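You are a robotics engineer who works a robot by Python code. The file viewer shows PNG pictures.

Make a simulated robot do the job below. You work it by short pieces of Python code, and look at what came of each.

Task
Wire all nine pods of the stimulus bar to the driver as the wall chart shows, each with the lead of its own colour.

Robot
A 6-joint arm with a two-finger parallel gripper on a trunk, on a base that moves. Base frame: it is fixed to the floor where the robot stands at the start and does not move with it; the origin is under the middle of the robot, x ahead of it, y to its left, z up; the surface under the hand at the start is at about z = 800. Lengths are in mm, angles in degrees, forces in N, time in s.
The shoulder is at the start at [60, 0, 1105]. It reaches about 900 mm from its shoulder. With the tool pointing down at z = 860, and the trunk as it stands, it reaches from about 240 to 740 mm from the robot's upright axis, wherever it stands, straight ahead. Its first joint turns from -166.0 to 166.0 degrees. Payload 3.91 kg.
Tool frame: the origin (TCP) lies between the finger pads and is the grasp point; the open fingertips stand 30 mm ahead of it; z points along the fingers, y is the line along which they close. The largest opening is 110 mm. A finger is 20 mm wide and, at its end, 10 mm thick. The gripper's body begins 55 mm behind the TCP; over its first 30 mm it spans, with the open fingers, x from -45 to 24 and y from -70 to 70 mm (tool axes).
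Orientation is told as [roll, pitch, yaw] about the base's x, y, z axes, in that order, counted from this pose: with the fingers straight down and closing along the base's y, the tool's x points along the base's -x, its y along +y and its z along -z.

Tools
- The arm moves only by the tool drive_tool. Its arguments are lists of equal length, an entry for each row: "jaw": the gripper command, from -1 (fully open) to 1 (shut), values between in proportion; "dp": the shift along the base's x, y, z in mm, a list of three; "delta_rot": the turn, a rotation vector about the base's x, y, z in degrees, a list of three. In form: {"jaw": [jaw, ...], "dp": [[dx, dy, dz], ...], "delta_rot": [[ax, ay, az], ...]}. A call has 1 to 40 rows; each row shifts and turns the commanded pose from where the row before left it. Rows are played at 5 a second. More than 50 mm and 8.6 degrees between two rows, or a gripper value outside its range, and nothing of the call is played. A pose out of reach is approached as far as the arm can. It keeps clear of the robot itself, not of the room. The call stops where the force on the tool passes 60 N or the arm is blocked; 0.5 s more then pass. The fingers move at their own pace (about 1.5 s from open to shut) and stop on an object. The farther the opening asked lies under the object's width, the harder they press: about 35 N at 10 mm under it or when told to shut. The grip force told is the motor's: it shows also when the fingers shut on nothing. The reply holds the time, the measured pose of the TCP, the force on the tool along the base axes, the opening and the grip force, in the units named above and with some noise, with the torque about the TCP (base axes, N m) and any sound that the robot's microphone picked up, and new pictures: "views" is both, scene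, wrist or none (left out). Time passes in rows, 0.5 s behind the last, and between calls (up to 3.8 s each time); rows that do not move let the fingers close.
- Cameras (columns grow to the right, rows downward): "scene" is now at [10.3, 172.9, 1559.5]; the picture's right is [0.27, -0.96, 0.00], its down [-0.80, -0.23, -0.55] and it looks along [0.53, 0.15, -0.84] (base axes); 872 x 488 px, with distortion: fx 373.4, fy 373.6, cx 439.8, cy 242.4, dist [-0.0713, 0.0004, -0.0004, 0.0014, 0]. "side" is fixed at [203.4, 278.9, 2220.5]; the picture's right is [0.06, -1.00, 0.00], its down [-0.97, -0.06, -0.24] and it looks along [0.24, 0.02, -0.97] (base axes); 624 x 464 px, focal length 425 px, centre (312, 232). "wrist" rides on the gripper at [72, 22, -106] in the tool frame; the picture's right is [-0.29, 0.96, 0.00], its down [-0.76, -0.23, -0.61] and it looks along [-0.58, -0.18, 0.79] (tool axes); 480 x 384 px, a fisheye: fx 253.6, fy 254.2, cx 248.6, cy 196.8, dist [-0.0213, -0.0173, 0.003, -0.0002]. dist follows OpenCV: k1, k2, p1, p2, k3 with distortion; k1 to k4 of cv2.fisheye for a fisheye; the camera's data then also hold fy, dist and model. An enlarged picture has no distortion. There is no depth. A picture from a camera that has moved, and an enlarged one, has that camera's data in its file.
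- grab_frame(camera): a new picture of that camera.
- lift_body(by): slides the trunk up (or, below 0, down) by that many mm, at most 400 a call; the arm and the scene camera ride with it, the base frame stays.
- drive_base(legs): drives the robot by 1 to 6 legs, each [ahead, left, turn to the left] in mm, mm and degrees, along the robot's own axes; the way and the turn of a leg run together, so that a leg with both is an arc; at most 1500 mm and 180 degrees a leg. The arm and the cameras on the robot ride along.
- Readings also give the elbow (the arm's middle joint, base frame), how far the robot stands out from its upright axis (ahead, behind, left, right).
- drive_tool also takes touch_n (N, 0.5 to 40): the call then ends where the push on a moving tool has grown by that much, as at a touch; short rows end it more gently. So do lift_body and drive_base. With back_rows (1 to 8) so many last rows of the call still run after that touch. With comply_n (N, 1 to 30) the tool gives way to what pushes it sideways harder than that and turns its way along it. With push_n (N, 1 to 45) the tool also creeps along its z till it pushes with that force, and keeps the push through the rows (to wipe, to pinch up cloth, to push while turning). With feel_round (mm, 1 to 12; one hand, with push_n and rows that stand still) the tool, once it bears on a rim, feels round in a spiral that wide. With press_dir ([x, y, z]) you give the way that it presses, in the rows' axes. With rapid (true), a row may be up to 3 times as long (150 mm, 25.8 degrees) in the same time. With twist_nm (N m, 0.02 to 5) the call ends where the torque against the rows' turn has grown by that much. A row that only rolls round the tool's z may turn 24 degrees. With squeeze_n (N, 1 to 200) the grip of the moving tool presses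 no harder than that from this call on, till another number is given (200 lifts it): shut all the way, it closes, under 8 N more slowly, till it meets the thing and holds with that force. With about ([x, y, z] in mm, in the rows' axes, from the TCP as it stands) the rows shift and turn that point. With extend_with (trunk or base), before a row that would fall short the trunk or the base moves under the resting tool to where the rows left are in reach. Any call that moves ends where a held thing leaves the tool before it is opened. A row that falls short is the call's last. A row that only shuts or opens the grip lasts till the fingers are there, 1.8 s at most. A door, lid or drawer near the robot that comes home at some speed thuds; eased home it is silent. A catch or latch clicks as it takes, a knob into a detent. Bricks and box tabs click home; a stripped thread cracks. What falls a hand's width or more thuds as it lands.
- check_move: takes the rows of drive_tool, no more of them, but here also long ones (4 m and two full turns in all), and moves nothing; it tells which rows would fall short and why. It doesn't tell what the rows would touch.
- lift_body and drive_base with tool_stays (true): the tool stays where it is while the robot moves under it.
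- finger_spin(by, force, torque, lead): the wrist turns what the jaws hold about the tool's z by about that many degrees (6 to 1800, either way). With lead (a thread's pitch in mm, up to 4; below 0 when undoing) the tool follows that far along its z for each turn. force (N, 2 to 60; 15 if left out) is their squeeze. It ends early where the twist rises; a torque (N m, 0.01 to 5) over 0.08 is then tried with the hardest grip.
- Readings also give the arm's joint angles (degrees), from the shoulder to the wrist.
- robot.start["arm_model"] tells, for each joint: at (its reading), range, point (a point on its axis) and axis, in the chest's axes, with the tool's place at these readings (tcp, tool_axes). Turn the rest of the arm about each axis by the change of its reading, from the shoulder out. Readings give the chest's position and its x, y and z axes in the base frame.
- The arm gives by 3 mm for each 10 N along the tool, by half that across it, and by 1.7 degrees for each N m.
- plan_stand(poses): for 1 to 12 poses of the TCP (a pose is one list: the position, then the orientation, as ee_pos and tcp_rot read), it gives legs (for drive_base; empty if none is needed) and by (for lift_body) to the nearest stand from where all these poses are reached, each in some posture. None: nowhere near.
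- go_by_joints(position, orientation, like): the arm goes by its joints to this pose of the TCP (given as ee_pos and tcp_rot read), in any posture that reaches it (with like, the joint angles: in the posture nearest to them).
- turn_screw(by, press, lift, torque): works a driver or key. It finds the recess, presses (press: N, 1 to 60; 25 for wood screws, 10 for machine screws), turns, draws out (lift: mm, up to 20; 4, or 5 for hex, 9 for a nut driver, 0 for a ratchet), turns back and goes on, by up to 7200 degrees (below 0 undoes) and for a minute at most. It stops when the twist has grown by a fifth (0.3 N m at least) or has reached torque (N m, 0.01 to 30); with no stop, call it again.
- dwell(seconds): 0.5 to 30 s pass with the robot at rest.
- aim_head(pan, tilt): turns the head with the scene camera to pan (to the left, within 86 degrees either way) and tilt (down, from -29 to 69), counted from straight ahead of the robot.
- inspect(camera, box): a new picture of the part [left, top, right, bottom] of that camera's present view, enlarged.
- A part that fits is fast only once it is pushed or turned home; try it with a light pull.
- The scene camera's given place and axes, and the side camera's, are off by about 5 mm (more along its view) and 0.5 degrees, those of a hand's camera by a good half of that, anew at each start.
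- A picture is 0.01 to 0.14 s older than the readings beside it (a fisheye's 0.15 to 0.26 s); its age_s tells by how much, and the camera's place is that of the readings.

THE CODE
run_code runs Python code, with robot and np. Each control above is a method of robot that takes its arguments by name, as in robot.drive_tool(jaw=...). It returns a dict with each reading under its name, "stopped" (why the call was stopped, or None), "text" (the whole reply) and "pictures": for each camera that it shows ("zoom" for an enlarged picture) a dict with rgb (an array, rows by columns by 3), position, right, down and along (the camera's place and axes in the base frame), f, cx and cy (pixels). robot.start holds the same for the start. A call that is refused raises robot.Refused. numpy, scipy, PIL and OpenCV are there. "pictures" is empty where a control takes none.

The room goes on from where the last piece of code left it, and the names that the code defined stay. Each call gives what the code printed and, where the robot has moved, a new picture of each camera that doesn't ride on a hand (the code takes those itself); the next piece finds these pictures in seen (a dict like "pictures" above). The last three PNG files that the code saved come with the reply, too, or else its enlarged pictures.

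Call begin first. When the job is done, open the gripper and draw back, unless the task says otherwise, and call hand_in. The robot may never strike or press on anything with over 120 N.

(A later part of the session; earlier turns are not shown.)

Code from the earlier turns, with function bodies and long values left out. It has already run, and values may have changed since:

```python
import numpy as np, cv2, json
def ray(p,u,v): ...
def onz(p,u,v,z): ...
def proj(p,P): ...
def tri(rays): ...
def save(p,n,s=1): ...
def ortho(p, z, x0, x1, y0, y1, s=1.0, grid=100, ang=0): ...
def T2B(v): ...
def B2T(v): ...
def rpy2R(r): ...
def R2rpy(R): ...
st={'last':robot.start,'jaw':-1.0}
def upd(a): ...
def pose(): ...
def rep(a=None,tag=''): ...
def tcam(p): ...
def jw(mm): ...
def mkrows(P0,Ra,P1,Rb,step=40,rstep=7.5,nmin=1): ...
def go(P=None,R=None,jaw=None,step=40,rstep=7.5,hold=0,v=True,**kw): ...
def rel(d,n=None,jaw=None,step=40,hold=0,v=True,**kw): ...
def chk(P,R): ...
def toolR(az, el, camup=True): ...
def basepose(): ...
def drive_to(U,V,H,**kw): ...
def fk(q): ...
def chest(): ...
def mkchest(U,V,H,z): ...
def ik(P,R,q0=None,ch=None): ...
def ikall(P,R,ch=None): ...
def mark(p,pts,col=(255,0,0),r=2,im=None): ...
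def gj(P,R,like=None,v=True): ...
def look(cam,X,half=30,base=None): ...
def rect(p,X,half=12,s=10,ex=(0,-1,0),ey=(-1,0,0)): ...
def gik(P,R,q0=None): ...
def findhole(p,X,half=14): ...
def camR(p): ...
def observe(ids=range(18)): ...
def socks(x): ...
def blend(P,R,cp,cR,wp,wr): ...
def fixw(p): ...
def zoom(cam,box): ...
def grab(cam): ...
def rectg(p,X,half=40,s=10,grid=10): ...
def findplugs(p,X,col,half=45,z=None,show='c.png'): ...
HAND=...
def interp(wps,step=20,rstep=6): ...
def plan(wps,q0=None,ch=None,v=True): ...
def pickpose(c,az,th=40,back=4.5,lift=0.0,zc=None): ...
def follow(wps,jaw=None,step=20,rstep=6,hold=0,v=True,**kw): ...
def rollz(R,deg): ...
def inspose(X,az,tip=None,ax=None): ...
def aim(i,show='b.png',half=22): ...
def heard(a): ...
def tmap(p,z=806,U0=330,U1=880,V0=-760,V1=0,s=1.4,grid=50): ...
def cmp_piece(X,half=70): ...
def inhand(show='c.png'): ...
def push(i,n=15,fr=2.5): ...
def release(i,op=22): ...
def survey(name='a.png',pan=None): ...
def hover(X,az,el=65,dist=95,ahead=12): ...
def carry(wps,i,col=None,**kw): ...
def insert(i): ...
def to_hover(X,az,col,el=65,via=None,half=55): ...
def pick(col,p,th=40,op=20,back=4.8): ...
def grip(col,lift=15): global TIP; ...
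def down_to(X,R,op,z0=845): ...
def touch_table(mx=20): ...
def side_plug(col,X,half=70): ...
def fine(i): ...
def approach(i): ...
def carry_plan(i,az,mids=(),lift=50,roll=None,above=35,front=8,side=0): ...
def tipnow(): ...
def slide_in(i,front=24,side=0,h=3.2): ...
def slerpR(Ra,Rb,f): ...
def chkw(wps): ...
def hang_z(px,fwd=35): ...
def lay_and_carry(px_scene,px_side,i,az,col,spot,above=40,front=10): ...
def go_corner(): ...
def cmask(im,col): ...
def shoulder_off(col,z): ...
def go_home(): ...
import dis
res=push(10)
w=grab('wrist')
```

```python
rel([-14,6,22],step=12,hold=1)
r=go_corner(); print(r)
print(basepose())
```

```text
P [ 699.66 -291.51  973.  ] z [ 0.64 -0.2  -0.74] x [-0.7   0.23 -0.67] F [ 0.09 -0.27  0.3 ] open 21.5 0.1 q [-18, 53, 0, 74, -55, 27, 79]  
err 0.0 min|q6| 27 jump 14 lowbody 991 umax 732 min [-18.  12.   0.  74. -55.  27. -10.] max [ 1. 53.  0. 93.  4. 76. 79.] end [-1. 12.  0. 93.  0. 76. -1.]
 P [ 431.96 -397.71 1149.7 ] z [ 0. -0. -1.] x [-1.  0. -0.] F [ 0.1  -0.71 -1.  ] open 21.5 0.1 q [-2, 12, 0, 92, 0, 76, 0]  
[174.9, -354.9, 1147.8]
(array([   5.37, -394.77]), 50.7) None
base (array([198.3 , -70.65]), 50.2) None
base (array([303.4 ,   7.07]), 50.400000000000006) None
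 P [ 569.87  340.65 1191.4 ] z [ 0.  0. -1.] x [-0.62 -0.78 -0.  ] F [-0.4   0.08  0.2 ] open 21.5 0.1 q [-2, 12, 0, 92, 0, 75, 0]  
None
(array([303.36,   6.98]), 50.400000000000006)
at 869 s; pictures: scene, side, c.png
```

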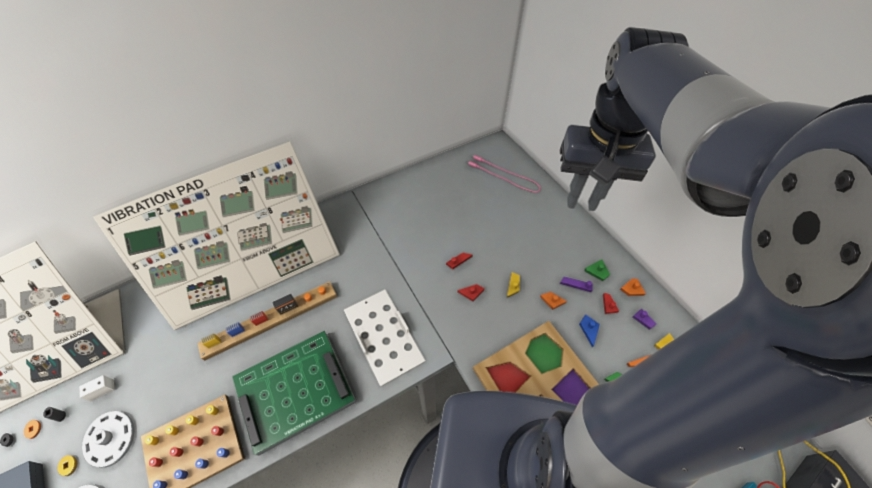

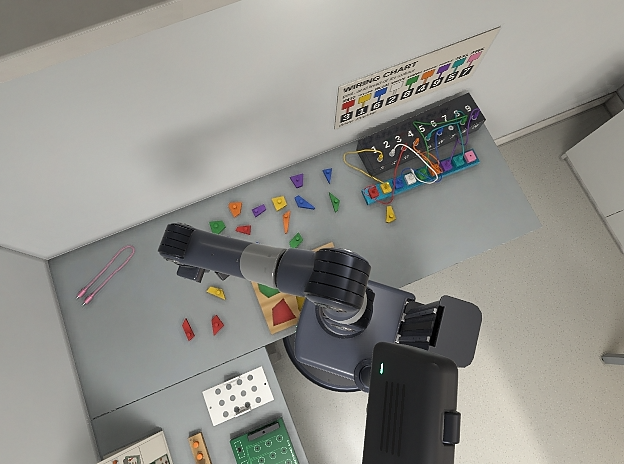

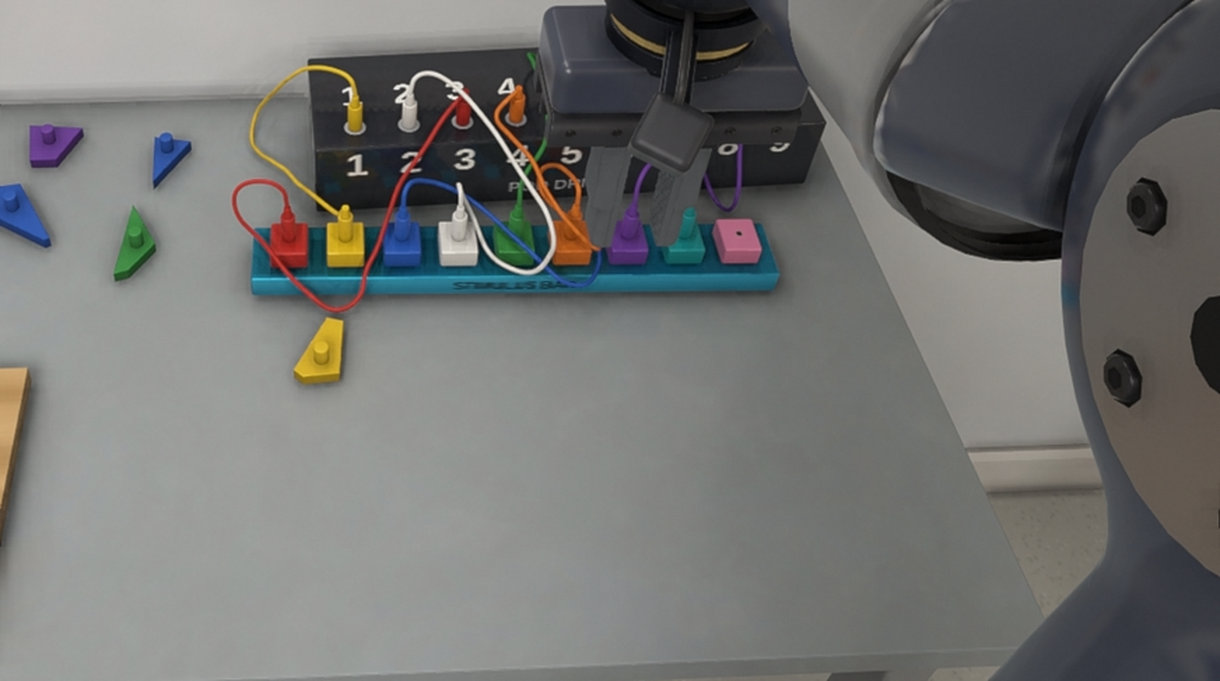

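```python
s=look('scene',np.array([720,680,800]),half=260)
g=rectg(s,np.array([700,660,802.]),half=220,s=2.2,grid=50)
try: save(g,'a.png')
except Exception as e: print(e); 
print(type(g))
for (u,v) in [(760,685),(775,650),(790,630),(720,760),(700,795)]:
    for az,el in [(55,90),(55,75),(55,65),(55,55),(55,45),(30,60),(80,60)]:
        R=toolR(az,el,True); R2=toolR(az,el,False)
        out=[]
        for RR in (R,R2):
            P=np.array([u,v,803.])-RR[:,2]*28
            q,e=ik(P,RR)[:2]
            out.append(round(float(e),1))
        print((u,v),az,el,out,end=' | ')
    print()
```

```text
<class 'numpy.ndarray'>
(760, 685) 55 90 [56.3, 48.8] | (760, 685) 55 75 [26.8, 7.7] | (760, 685) 55 65 [19.0, 0.0] | (760, 685) 55 55 [12.1, 0.0] | (760, 685) 55 45 [0.0, 0.0] | (760, 685) 30 60 [0.0, 0.0] | (760, 685) 80 60 [0.0, 0.0] | 
(775, 650) 55 90 [40.4, 34.5] | (775, 650) 55 75 [16.7, 0.0] | (775, 650) 55 65 [10.3, 0.0] | (775, 650) 55 55 [4.1, 0.0] | (775, 650) 55 45 [0.0, 0.0] | (775, 650) 30 60 [0.0, 0.0] | (775, 650) 80 60 [0.0, 0.0] | 
(790, 630) 55 90 [33.3, 29.5] | (790, 630) 55 75 [10.7, 0.0] | (790, 630) 55 65 [4.8, 0.0] | (790, 630) 55 55 [0.0, 0.0] | (790, 630) 55 45 [0.0, 0.0] | (790, 630) 30 60 [0.0, 0.0] | (790, 630) 80 60 [0.0, 0.0] | 
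(720, 760) 55 90 [91.0, 80.2] | (720, 760) 55 75 [57.3, 40.4] | (720, 760) 55 65 [41.6, 15.1] | (720, 760) 55 55 [12.7, 0.0] | (720, 760) 55 45 [0.0, 0.0] | (720, 760) 30 60 [17.4, 17.5] | (720, 760) 80 60 [7.3, 7.4] | 
(700, 795) 55 90 [108.1, 96.4] | (700, 795) 55 75 [73.9, 57.3] | (700, 795) 55 65 [41.0, 32.7] | (700, 795) 55 55 [16.3, 9.9] | (700, 795) 55 45 [0.0, 0.0] | (700, 795) 30 60 [36.5, 36.5] | (700, 795) 80 60 [23.4, 23.5] |
at 869 s; pictures: a.png
```

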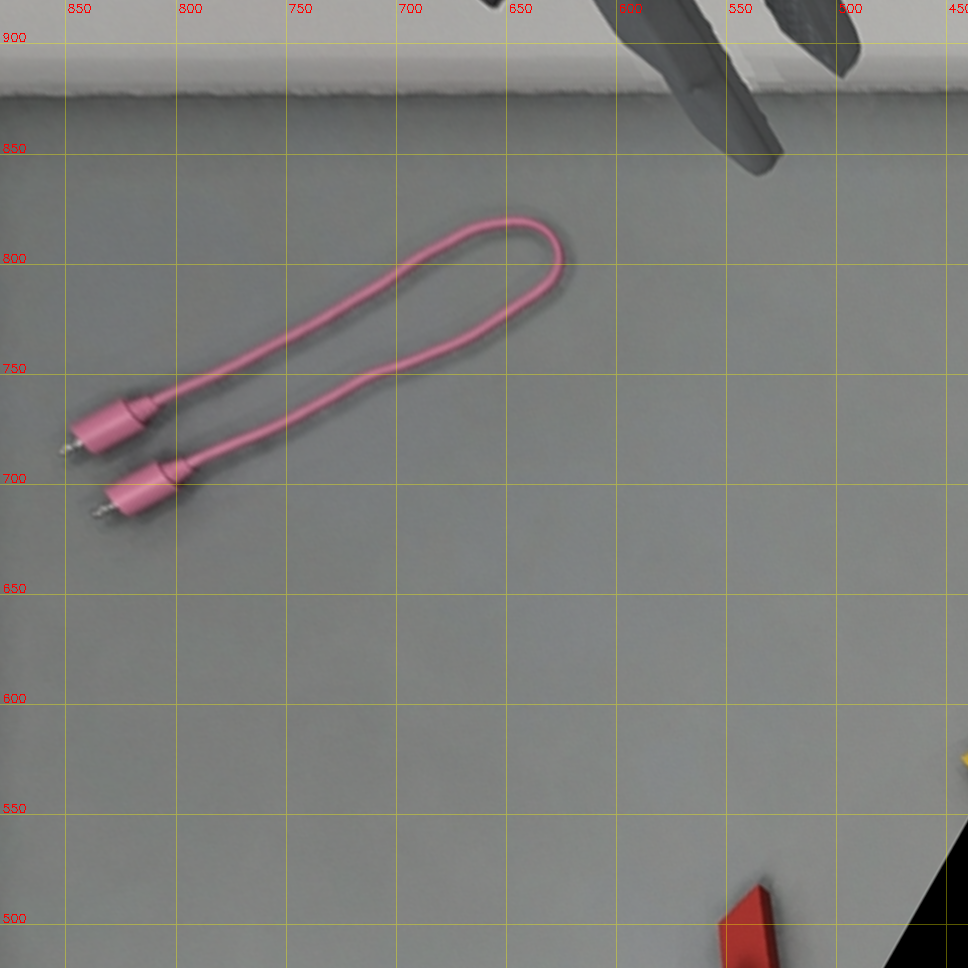

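```python
P0,R0=pose()
for (u,v) in [(762,678),(772,660),(783,643)]:
    for az in (70,85,100):
        for el in (80,75,70,65,60):
            for cu in (False,):
                RR=toolR(az,el,cu)
                corner=np.array([10.,0,30]) if not cu else np.array([-10.,0,30])
                P=np.array([u,v,800.])-RR@corner
                q,e=ik(P,RR)[:2]
                if e<0.1: print((u,v),az,el,cu,np.round(q), 'wrist',np.round(P-206*RR[:,2]))
print(HAND)
```

```text
(762, 678) 70 70 False [ -4.  98.   0.   5.   6.  58. -18.] wrist [ 738.  611. 1025.]
(762, 678) 70 65 False [ -4.  92.   0.  19.   9.  45. -21.] wrist [ 731.  593. 1018.]
(762, 678) 70 60 False [ -4.  89.   0.  28.  14.  35. -26.] wrist [ 725.  575. 1009.]
(762, 678) 85 65 False [ -2.  95.   0.  12.  17.  52. -40.] wrist [ 754.  588. 1018.]
(762, 678) 85 60 False [ -1.  91.   0.  22.  24.  44. -47.] wrist [ 752.  569. 1009.]
(762, 678) 100 60 False [  0.  98.   0.   8.  27.  57. -62.] wrist [ 781.  570. 1009.]
(772, 660) 70 70 False [ -3.  94.   0.  13.   7.  54. -20.] wrist [ 748.  593. 1025.]
(772, 660) 70 65 False [ -2.  90.   0.  24.  11.  43. -24.] wrist [ 741.  575. 1018.]
(772, 660) 70 60 False [ -2.  87.   0.  32.  16.  33. -29.] wrist [ 735.  557. 1009.]
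(772, 660) 85 70 False [ -1.  98.   0.   6.  12.  61. -38.] wrist [ 766.  589. 1025.]
(772, 660) 85 65 False [ -1.  92.   0.  18.  18.  50. -43.] wrist [ 764.  570. 1018.]
(772, 660) 85 60 False [  0.  90.   0.  26.  25.  42. -51.] wrist [ 762.  551. 1009.]
(772, 660) 100 65 False [  1.  99.   0.   4.  22.  62. -58.] wrist [ 788.  571. 1018.]
(772, 660) 100 60 False [  2.  95.   0.  14.  29.  55. -65.] wrist [ 791.  552. 1009.]
(783, 643) 70 70 False [ -1.  92.   0.  18.   8.  51. -22.] wrist [ 759.  576. 1025.]
(783, 643) 70 65 False [ -1.  88.   0.  28.  12.  41. -27.] wrist [ 752.  558. 1018.]
(783, 643) 70 60 False [ -0.  86.   0.  35.  18.  32. -33.] wrist [ 746.  540. 1009.]
(783, 643) 85 70 False [  0.  95.   0.  12.  13.  58. -40.] wrist [ 777.  572. 1025.]
(783, 643) 85 65 False [  1.  91.   0.  22.  19.  48. -46.] wrist [ 775.  553. 1018.]
(783, 643) 85 60 False [  2.  88.   0.  29.  27.  41. -54.] wrist [ 773.  534. 1009.]
(783, 643) 100 65 False [  3.  96.   0.  10.  23.  60. -61.] wrist [ 799.  554. 1018.]
(783, 643) 100 60 False [  4.  93.   0.  18.  30.  54. -68.] wrist [ 802.  535. 1009.]
[[  10.   20.   30.]
 [  10.  -20.   30.]
 [ -10.   20.   30.]
 [ -10.  -20.   30.]
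 [ -24.  -70.  -55.]
 [ -24.  -70. -105.]
 [ -24.   70.  -55.]
 [ -24.   70. -105.]
 [  24.  -70.  -55.]
 [  24.  -70. -105.]
 [  24.   70.  -55.]
 [  24.   70. -105.]
 [ -48.  -25.  -65.]
 [ -48.  -25. -105.]
 [ -48.   25.  -65.]
 [ -48.   25. -105.]
 [  92.   22. -108.]
 [  80.   22.  -96.]
 [  80.   40. -105.]
 [  80.    5. -105.]
 [  85.   22. -128.]]
at 869 s; pictures: none, as the robot has not moved
```

```python
Rg=toolR(80,63,False); corner=np.array([10.,0,30])
Xg=np.array([775.,655,800])
Pg=Xg-Rg@corner
wps=[(np.array([660,480,1060.]),toolR(60,72,False)),(Pg-Rg[:,2]*70+[0,0,20],Rg),(Pg+[0,0,30]-Rg[:,2]*5,Rg)]
r=plan([pose()]+wps)
if r['err']<1 and r['jump']<30:
    follow(wps,jaw=jw(24),step=22,hold=3)
    w=grab('wrist'); save(w,'a.png',2)
    save(rectg(w,np.array([780,660,802.]),half=60,s=7,grid=10),'b.png')
```

```text
err 0.0 min|q6| 37 jump 8 lowbody 904 umax 842 min [ -2.  13.   0.  29.  -0.  37. -52.] max [  1.  85.   0.  92.  21.  75. -10.] end [ -0.  85.   0.  29.  19.  44. -41.]
 P [774.91 648.58 867.9 ] z [ 0.08  0.45 -0.89] x [-0.16 -0.88 -0.45] F [-0.18  0.31 -0.1 ] open 23.5 0.0 q [0, 84, 0, 30, 19, 44, 11]
at 875 s; pictures: scene, side, a.png, b.png
```

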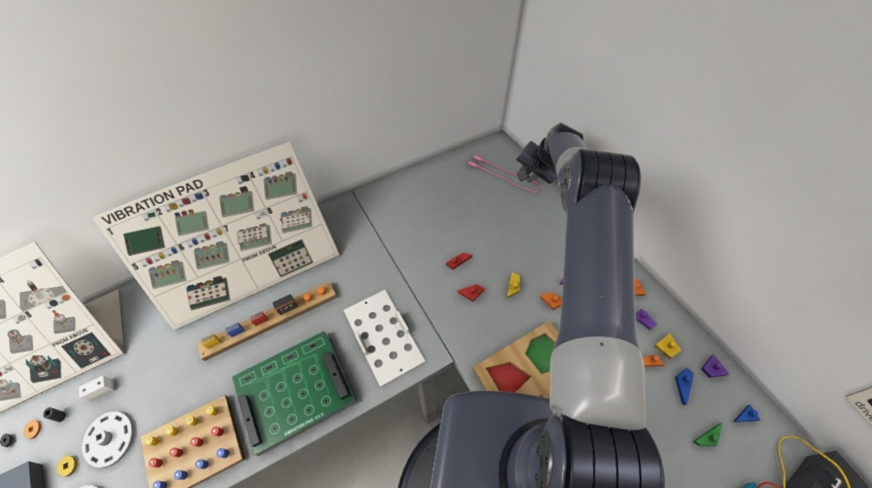

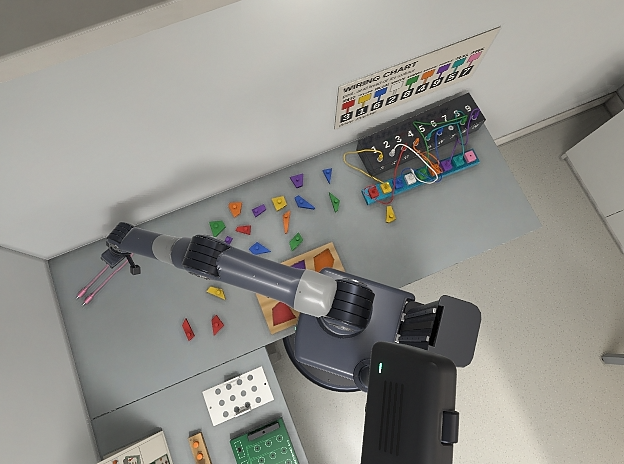

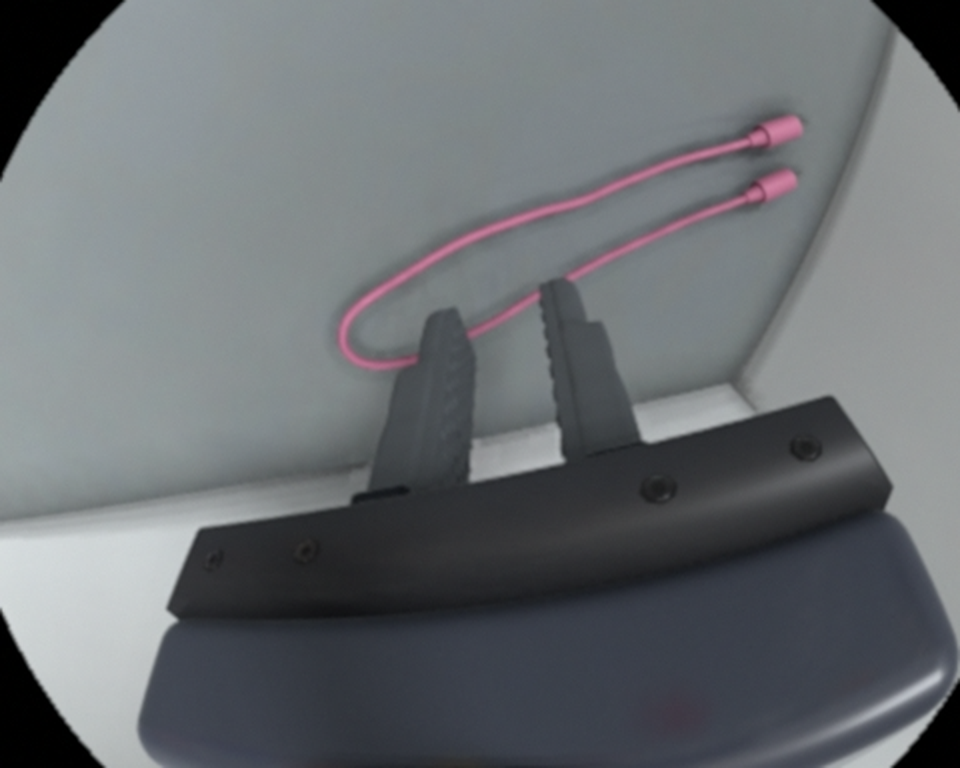

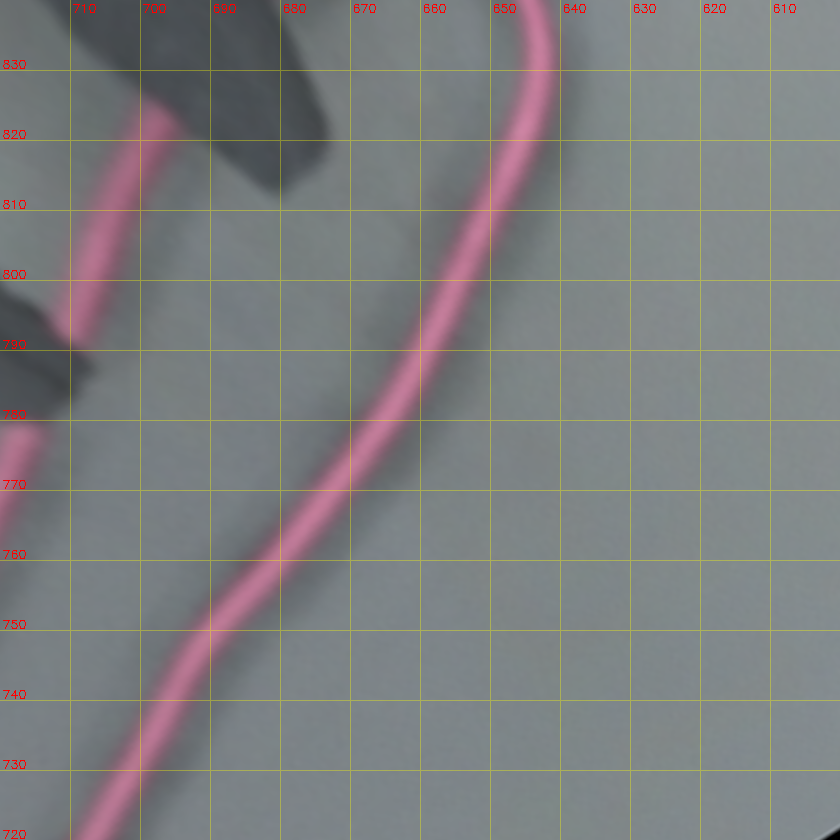

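```python
print(st['last']['text'])
print({k:v for k,v in w.items() if k!='rgb'})
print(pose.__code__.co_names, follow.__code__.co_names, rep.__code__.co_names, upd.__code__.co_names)
print(st.keys())
z=look('side',np.array([760,600,950]),half=220); save(z,'a.png')
z=look('scene',np.array([770,620,920]),half=180); save(z,'b.png')
```

```text
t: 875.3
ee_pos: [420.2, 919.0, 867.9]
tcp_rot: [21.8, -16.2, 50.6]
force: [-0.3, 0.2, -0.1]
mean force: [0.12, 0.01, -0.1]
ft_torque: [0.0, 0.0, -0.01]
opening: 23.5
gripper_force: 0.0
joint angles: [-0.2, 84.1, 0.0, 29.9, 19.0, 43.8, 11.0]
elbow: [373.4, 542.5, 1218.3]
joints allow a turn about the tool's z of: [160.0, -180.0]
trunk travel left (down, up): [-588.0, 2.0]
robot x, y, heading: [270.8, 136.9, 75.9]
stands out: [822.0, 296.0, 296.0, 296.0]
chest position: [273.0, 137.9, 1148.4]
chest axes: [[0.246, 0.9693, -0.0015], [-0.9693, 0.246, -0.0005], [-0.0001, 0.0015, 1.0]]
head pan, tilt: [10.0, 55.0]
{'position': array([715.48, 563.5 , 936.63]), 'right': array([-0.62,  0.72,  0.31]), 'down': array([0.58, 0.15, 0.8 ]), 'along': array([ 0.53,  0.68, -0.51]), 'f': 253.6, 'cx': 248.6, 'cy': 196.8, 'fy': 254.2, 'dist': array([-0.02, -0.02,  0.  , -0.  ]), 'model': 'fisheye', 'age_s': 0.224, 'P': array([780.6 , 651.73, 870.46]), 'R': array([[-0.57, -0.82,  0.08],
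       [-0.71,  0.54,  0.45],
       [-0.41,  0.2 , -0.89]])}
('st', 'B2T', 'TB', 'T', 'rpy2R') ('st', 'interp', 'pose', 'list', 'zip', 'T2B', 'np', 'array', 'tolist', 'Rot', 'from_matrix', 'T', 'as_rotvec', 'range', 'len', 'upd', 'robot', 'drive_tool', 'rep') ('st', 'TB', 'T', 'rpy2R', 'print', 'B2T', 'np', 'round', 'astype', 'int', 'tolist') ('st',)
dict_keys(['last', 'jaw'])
at 875 s; pictures: a.png, b.png
```

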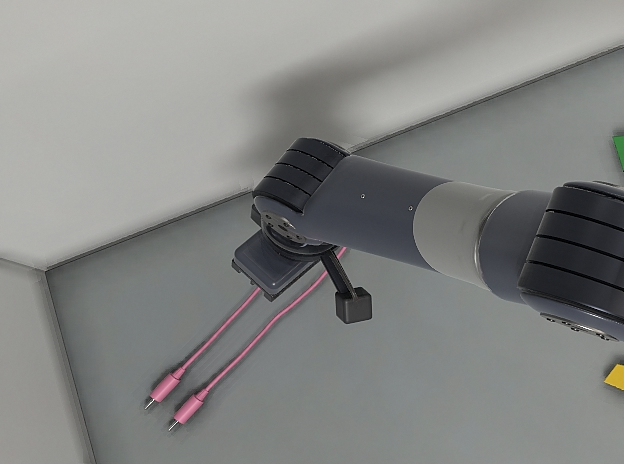

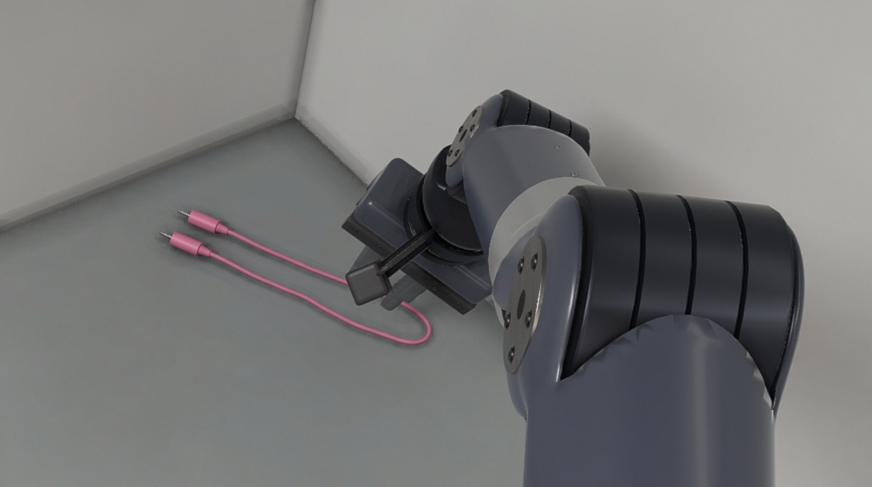

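```python
import types,builtins
used={}
def names(co):
    out=set()
    for ins in dis.get_instructions(co):
        if ins.opname in('LOAD_GLOBAL','LOAD_NAME'): out.add(ins.argval)
    for c in co.co_consts:
        if isinstance(c,types.CodeType): out|=names(c)
    return out
for k_,f_ in list(globals().items()):
    if isinstance(f_,types.FunctionType) and f_.__code__.co_filename.startswith('code'):
        for nm in names(f_.__code__):
            if nm in globals() and not isinstance(globals()[nm],(types.FunctionType,types.ModuleType,type)):
                used.setdefault(nm,[]).append(k_)
for k_,v_ in used.items(): print(k_,v_[:6], str(globals()[k_])[:90].replace('\n',' '))
print(R0)
```

```text
TB ['T2B', 'B2T', 'pose', 'rep', 'chest', 'gj'] [[ 0.9  -0.43  0.  ]  [ 0.43  0.9   0.  ]  [ 0.    0.    1.  ]]
R0 ['rpy2R', 'R2rpy'] [[-0.62 -0.78  0.  ]  [-0.78  0.62  0.  ]  [-0.   -0.   -1.  ]]
st ['upd', 'pose', 'rep', 'go', 'rel', 'chk'] {'last': {'stopped': None, 'text': "t: 875.3\nee_pos: [420.2, 919.0, 867.9]\ntcp_rot: [21.
robot ['go', 'rel', 'chk', 'drive_to', 'zoom', 'grab'] <__main__.Robot object at 0x7f198d7b4980>
AM ['fk'] {'at': [20.5, 17.19, 0.0, 81.53, -0.01, 81.28, -20.49], 'range': [[-164.0, 164.0], [-84.0,
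HI ['ik'] [164. 118.   0. 152. 164. 115. 172.]
LO ['ik'] [-164.  -84.    0.    2. -164. -115. -172.]
IDX ['ik'] [0, 1, 3, 4, 5, 6]
VIEWS ['observe'] [(array([ 691.14, -499.84,  951.1 ]), array([[-0.63,  0.76,  0.16],        [ 0.74,  0.65, 
OBS ['observe'] [(5, 0, array([ 0.  , -0.65,  0.76])), (6, 0, array([-0.09, -0.48,  0.87])), (7, 0, array(
SOCK ['observe', 'aim', 'approach', 'push', 'release', 'carry_plan'] [[ 672.9  -211.76  840.12]  [ 672.4  -257.81  840.12]  [ 671.91 -303.85  840.12]  [ 671.41
RC ['blend'] [[-0.29 -0.76 -0.58]  [ 0.96 -0.23 -0.18]  [-0.   -0.61  0.79]]
PC ['blend'] [  72.04   21.5  -106.34]
RCt ['fixw'] [[-0.29 -0.76 -0.58]  [ 0.96 -0.23 -0.17]  [-0.   -0.6   0.8 ]]
DR ['fixw'] [[ 1.    0.    0.  ]  [-0.    1.   -0.01]  [-0.    0.01  1.  ]]
PCt ['fixw'] [  73.21   18.89 -103.39]
DP ['fixw'] [-2.83 -2.09  2.13]
RB ['findplugs'] 6.0
ZT ['findplugs', 'pickpose'] 800.0
HAND ['plan'] [[  10.   20.   30.]  [  10.  -20.   30.]  [ -10.   20.   30.]  [ -10.  -20.   30.]  [ -24
AX ['inspose', 'aim', 'inhand', 'push'] [0.64 0.   0.77]
TIP ['inspose', 'aim', 'inhand', 'approach', 'push', 'tipnow'] [15.17  0.4  50.7 ]
S0side ['cmp_piece'] {'position': array([ 303.66,  164.17, 2220.5 ]), 'right': array([-0.37, -0.93,  0.  ]), 'd
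AX0 ['pick', 'grip', 'shoulder_off'] [0.64 0.   0.77]
TIP0 ['grip', 'shoulder_off'] [14.5  0.4 49.9]
UP0 ['shoulder_off'] [ 0.77  0.   -0.64]
seen ['hang_z', 'lay_and_carry'] {'scene': {'position': array([ 114.8,  191.1, 1604.9]), 'right': array([ 1.  , -0.07,  0. 
HUE ['_cm'] {'red': (0, 9), 'orange': (12, 7), 'yellow': (25, 8), 'green': (62, 16), 'teal': (91, 10),
[[-0.62 -0.78  0.  ]
 [-0.78  0.62  0.  ]
 [-0.   -0.   -1.  ]]
at 875 s; pictures: none, as the robot has not moved
```

```python
R0=np.diag([-1.,1,-1])
print(pose())
wps=[(Pg+[0,0,30]-Rg[:,2]*5,Rg)]
r=plan([pose()]+wps)
if r['err']<1 and r['jump']<30:
    follow(wps,jaw=jw(24),step=15,rstep=5,hold=3)
    w=grab('wrist'); save(w,'a.png',2)
    save(rectg(w,np.array([780,660,802.]),half=60,s=7,grid=10),'b.png')
```

```text
(array([774.91, 648.58, 867.9 ]), array([[-0.87, -0.49,  0.08],
       [-0.41,  0.8 ,  0.45],
       [-0.28,  0.36, -0.89]]))
err 0.0 min|q6| 43 jump 7 lowbody 885 umax 843 min [ -0.  84.   0.  30.  19.  43. -41.] max [-0. 84.  0. 30. 19. 44. 11.] end [ -0.  84.   0.  30.  19.  43. -41.]
 P [773.24 649.26 866.  ] z [ 0.08  0.44 -0.89] x [-0.15 -0.88 -0.45] F [0.56 1.4  0.7 ] open 23.5 0.1 q [0, 84, 0, 30, 19, 43, -41]
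at 878 s; pictures: scene, side, a.png, b.png
```

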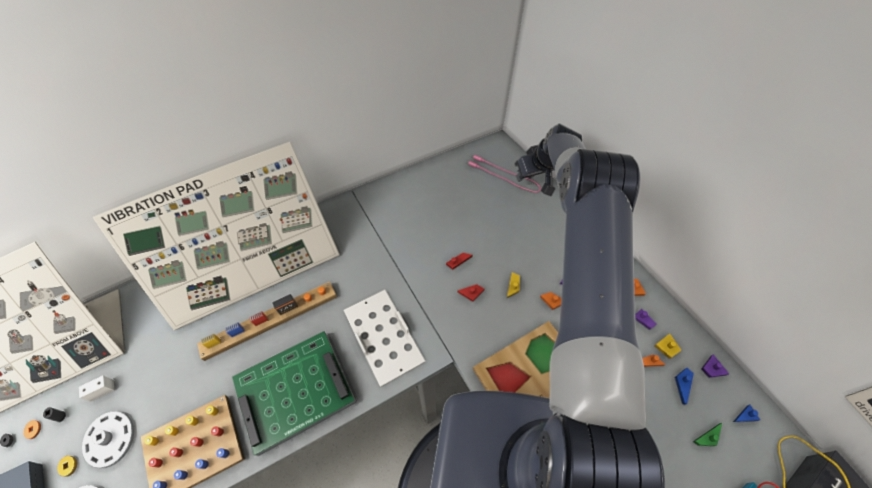

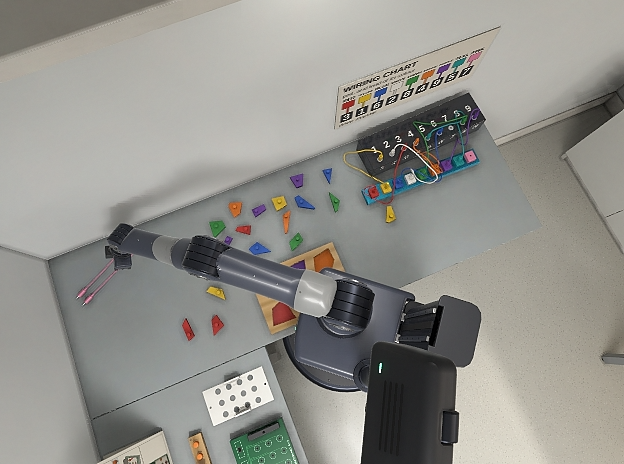

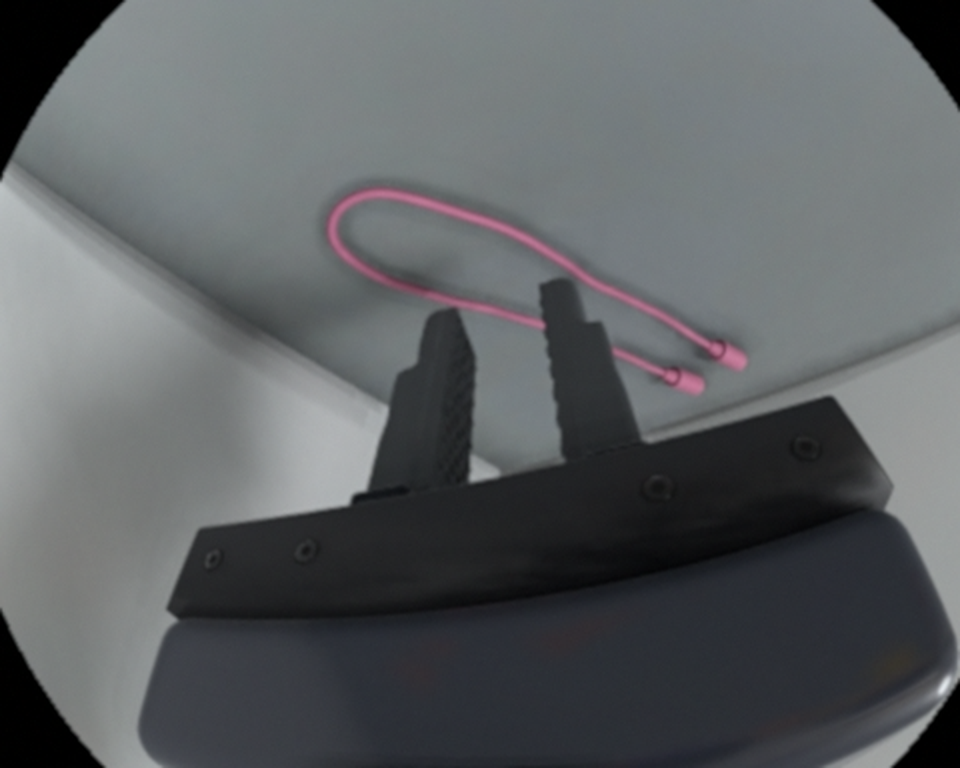

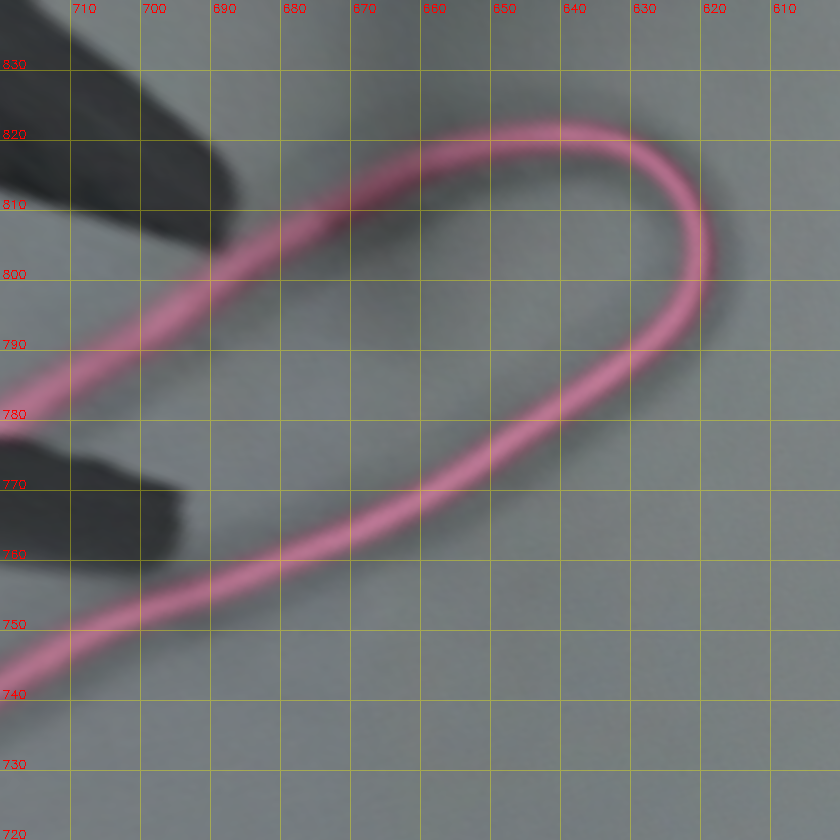

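```python
Xg=np.array([770.5,656.5,800]); Pg=Xg-Rg@corner
follow([(Pg+[0,0,10],Rg)],step=10,hold=2)
w=grab('wrist'); print('corner',w['P']+w['R']@corner)
d=Xg-(w['P']+w['R']@corner)
rel([d[0],d[1],-4],n=1,hold=1,v=False)
a=rel([0,0,-12],n=12,touch_n=3)
w=grab('wrist'); print('corner',w['P']+w['R']@corner, a['stopped'])
save(w,'a.png',2)
```

```text
P [769.53 651.25 841.3 ] z [ 0.08  0.45 -0.89] x [-0.15 -0.88 -0.46] F [-0.42  0.98  0.1 ] open 23.5 0.0 q [-1, 87, 0, 28, 20, 42, -41]  
corner [770.34 655.96 809.34]
 P [770.06 651.88 831.1 ] z [ 0.08  0.45 -0.89] x [-0.15 -0.88 -0.46] F [ 0.13  0.05 -0.1 ] open 23.5 0.0 q [-1, 88, 0, 27, 20, 42, -41] STOP stopped in row 7: the force on the tool changed by as much as was asked; the commanded pose now lies on the row's line, as far along as the tool got
corner [770.95 655.66 799.49] stopped in row 7: the force on the tool changed by as much as was asked; the commanded pose now lies on the row's line, as far along as the tool got
at 882 s; pictures: scene, side, a.png
```

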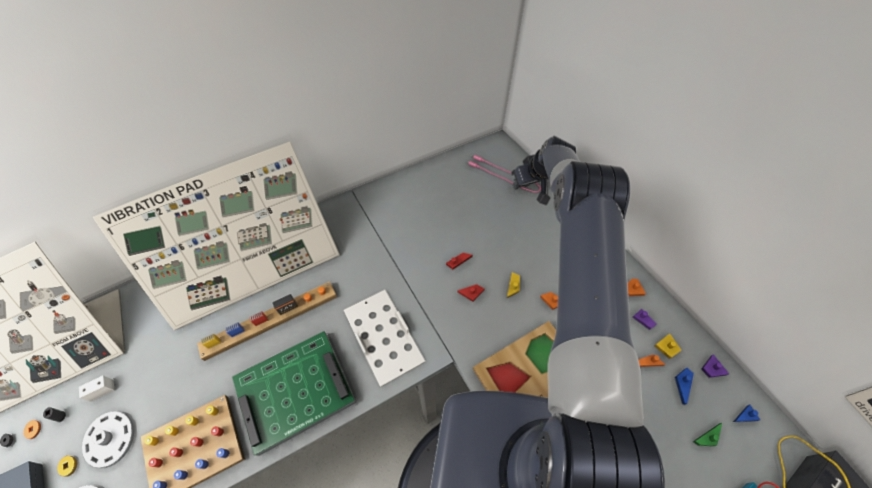

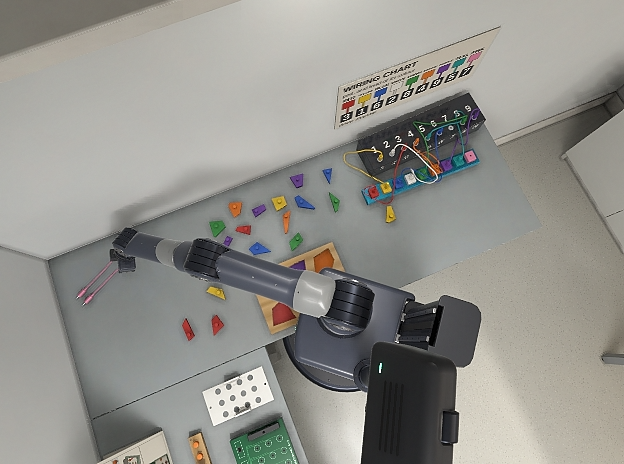

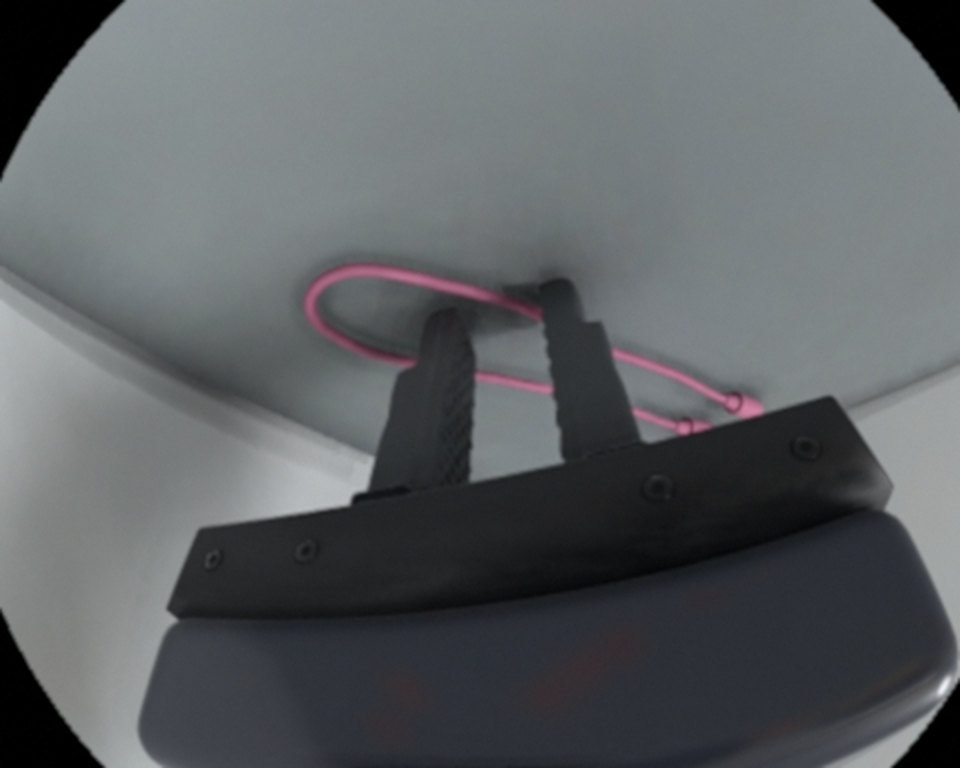

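```python
rel([0,0,0],n=1,jaw=jw(0),hold=6,squeeze_n=12)
rel([0,0,6],n=2,hold=2)
w=grab('wrist'); save(w,'a.png',2)
save(zoom('wrist',[190,100,310,196]),'b.png')
```

```text
P [770.73 652.12 831.4 ] z [ 0.08  0.45 -0.89] x [-0.15 -0.88 -0.46] F [0.3  0.63 0.3 ] open 2.2 13.8 q [-1, 88, 0, 27, 19, 42, -41]  
 P [770.5  652.34 837.1 ] z [ 0.08  0.45 -0.89] x [-0.15 -0.88 -0.46] F [ 0.46 -0.89  1.1 ] open 2.2 14.1 q [-1, 88, 0, 27, 19, 42, -41]
at 886 s; pictures: scene, side, a.png, b.png
```

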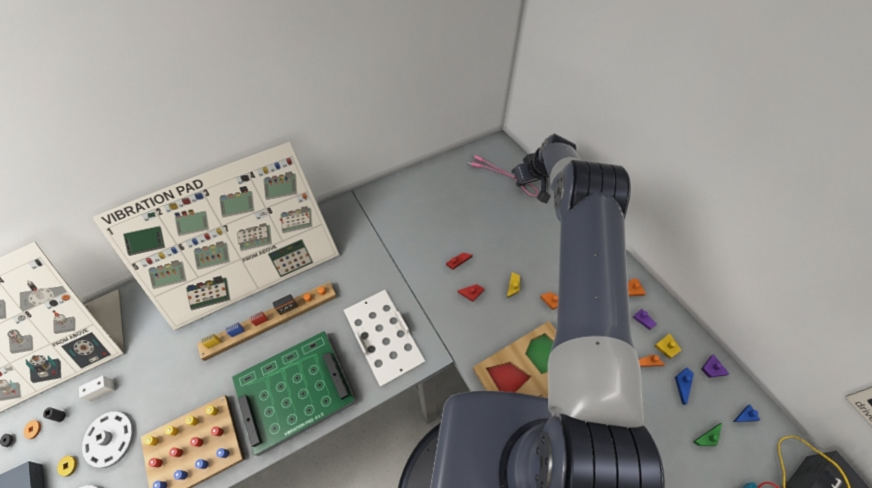

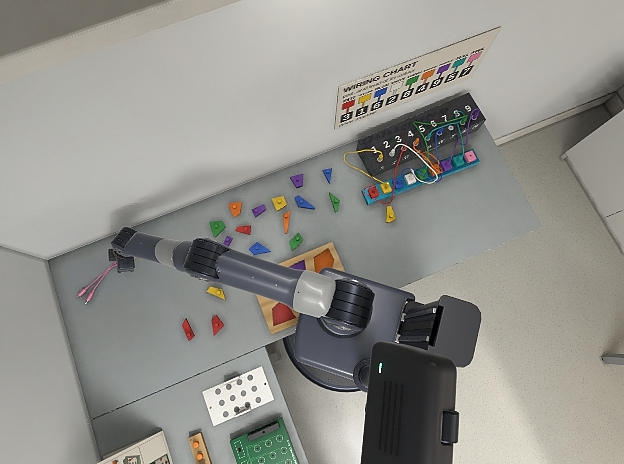

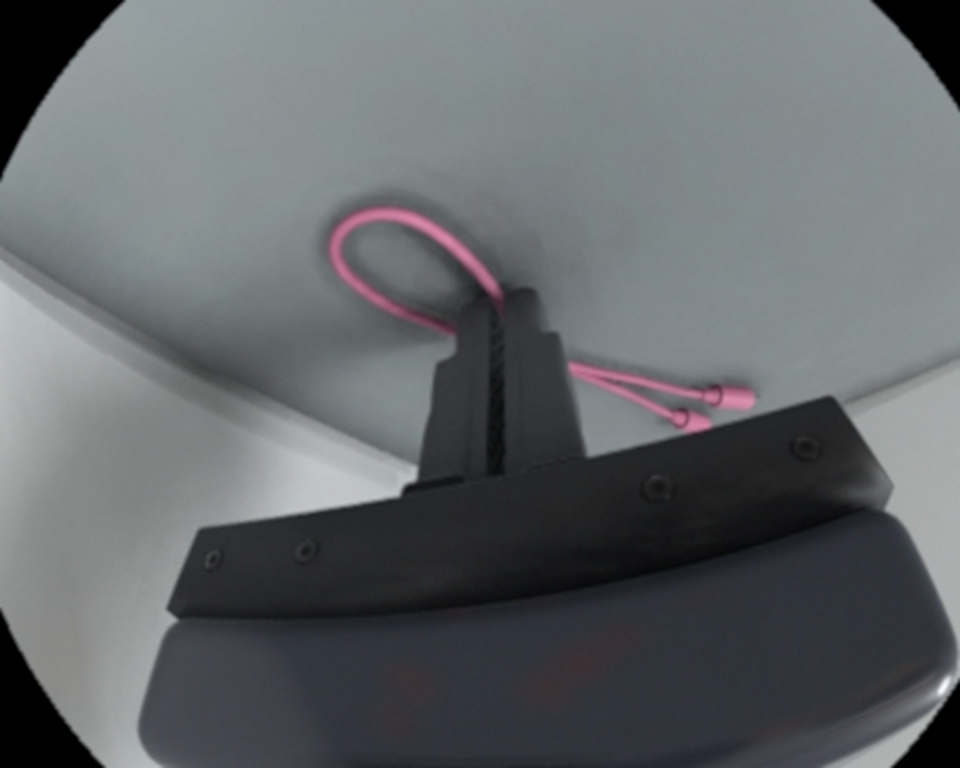

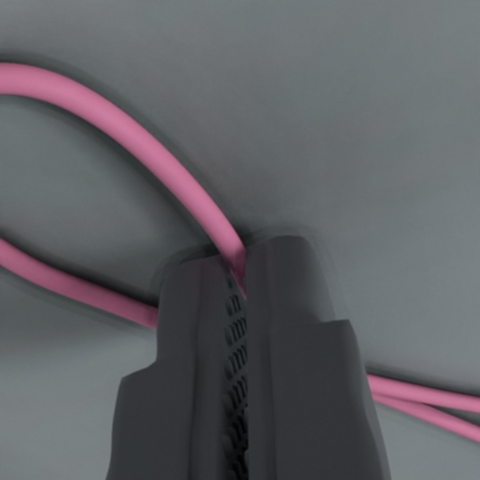

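```python
def cpose(u,v,z,az,el=63):
    Rr=toolR(az,el,False); return (np.array([u,v,z])-Rr@corner,Rr)
wps=[cpose(740,620,806,92),cpose(705,570,806,105),cpose(680,520,806,110)]
r=plan([pose()]+wps)
if r['err']<1 and r['jump']<30:
    follow(wps,step=10,rstep=4,hold=3)
    s=look('side',np.array([700,620,800]),half=260); save(s,'a.png')
    s=look('scene',np.array([700,620,800]),half=260); save(s,'b.png')
```

```text
err 0.0 min|q6| 36 jump 11 lowbody 875 umax 839 min [  -1.   71.    0.   28.   19.   36. -100.] max [  5.  88.   0.  69.  44.  42. -41.] end [   5.   71.    0.   69.   44.   36. -100.]
 P [682.24 513.07 837.8 ] z [-0.16  0.42 -0.89] x [ 0.31 -0.84 -0.45] F [-0.18  0.09  0.  ] open 2.2 14.0 q [5, 71, 0, 69, 44, 36, -100]
at 890 s; pictures: scene, side, a.png, b.png
```

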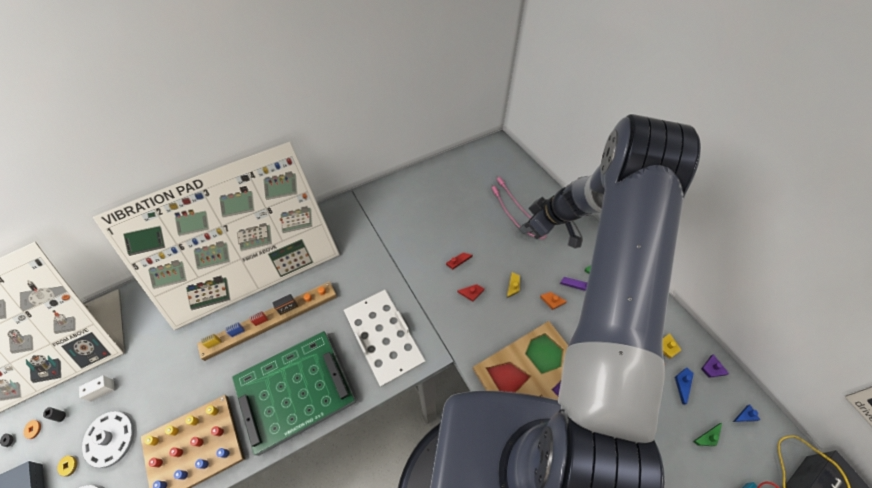

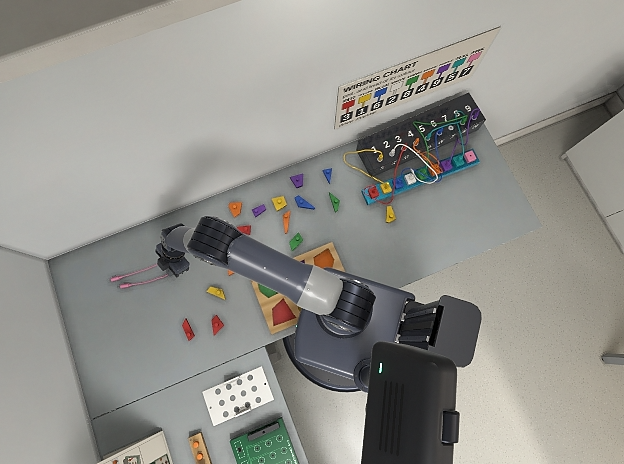

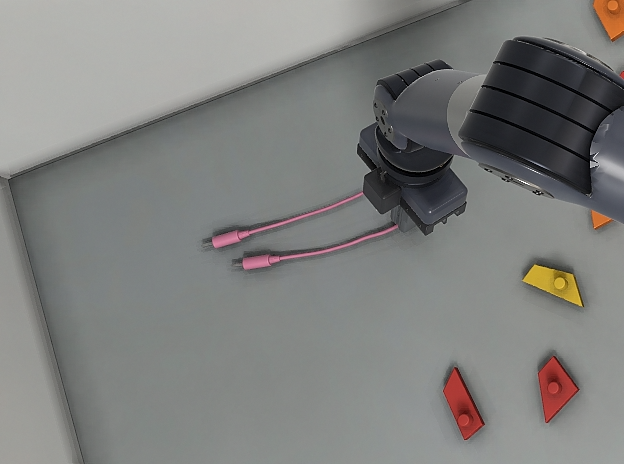

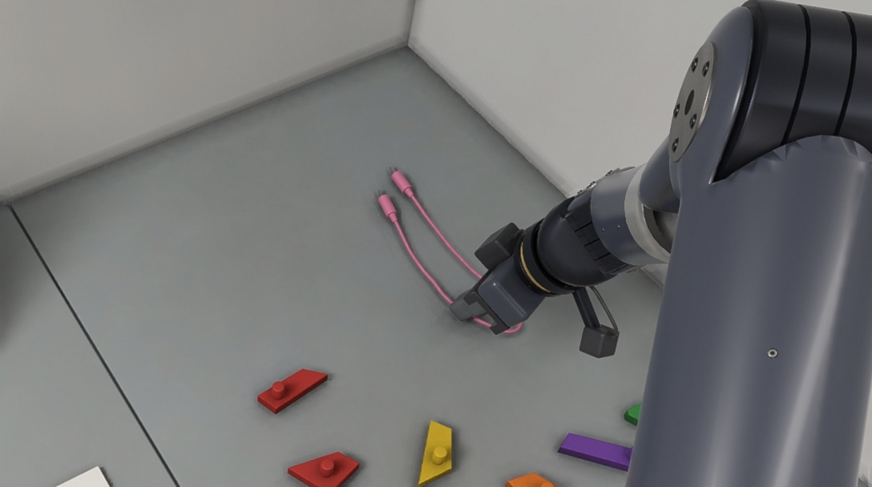

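```python
s=look('side',np.array([710,690,806]),half=90)
pls=findplugs(s,np.array([715,700,806.]),'pink',half=60)
print(pls)
for p in pls:
    Pp,Rp=pickpose(p['c'],p['az'])[:2]
    print(np.round(Pp),ikall(Pp,Rp))
```

```text
plug [725.22 701.7  806.  ] az 84.8 L 30.1 W 13.1
plug [690.73 679.35 806.  ] az 77.1 L 29.9 W 12.9
[{'c': array([725.22, 701.7 , 806.  ]), 'az': 84.8416954917359, 'L': np.float64(30.13765447493838), 'W': 13.116845484809618}, {'c': array([690.73, 679.35, 806.  ]), 'az': 77.13419910348486, 'L': np.float64(29.909709845339663), 'W': 12.931158538843995}]
[723. 681. 827.] [array([  -2.  ,   86.54,    0.  ,   44.04,  -99.29,  -24.71, -102.12]), array([-2.  , 86.53,  0.  , 44.05, 80.68, 24.72, 77.91])]
[686. 659. 827.] [array([  -5.62,   80.93,    0.  ,   59.01,  -64.3 ,  -17.95, -130.87]), array([ -5.62,  80.92,   0.  ,  59.01, 115.64,  17.96,  49.2 ])]
at 890 s; pictures: c.png
```

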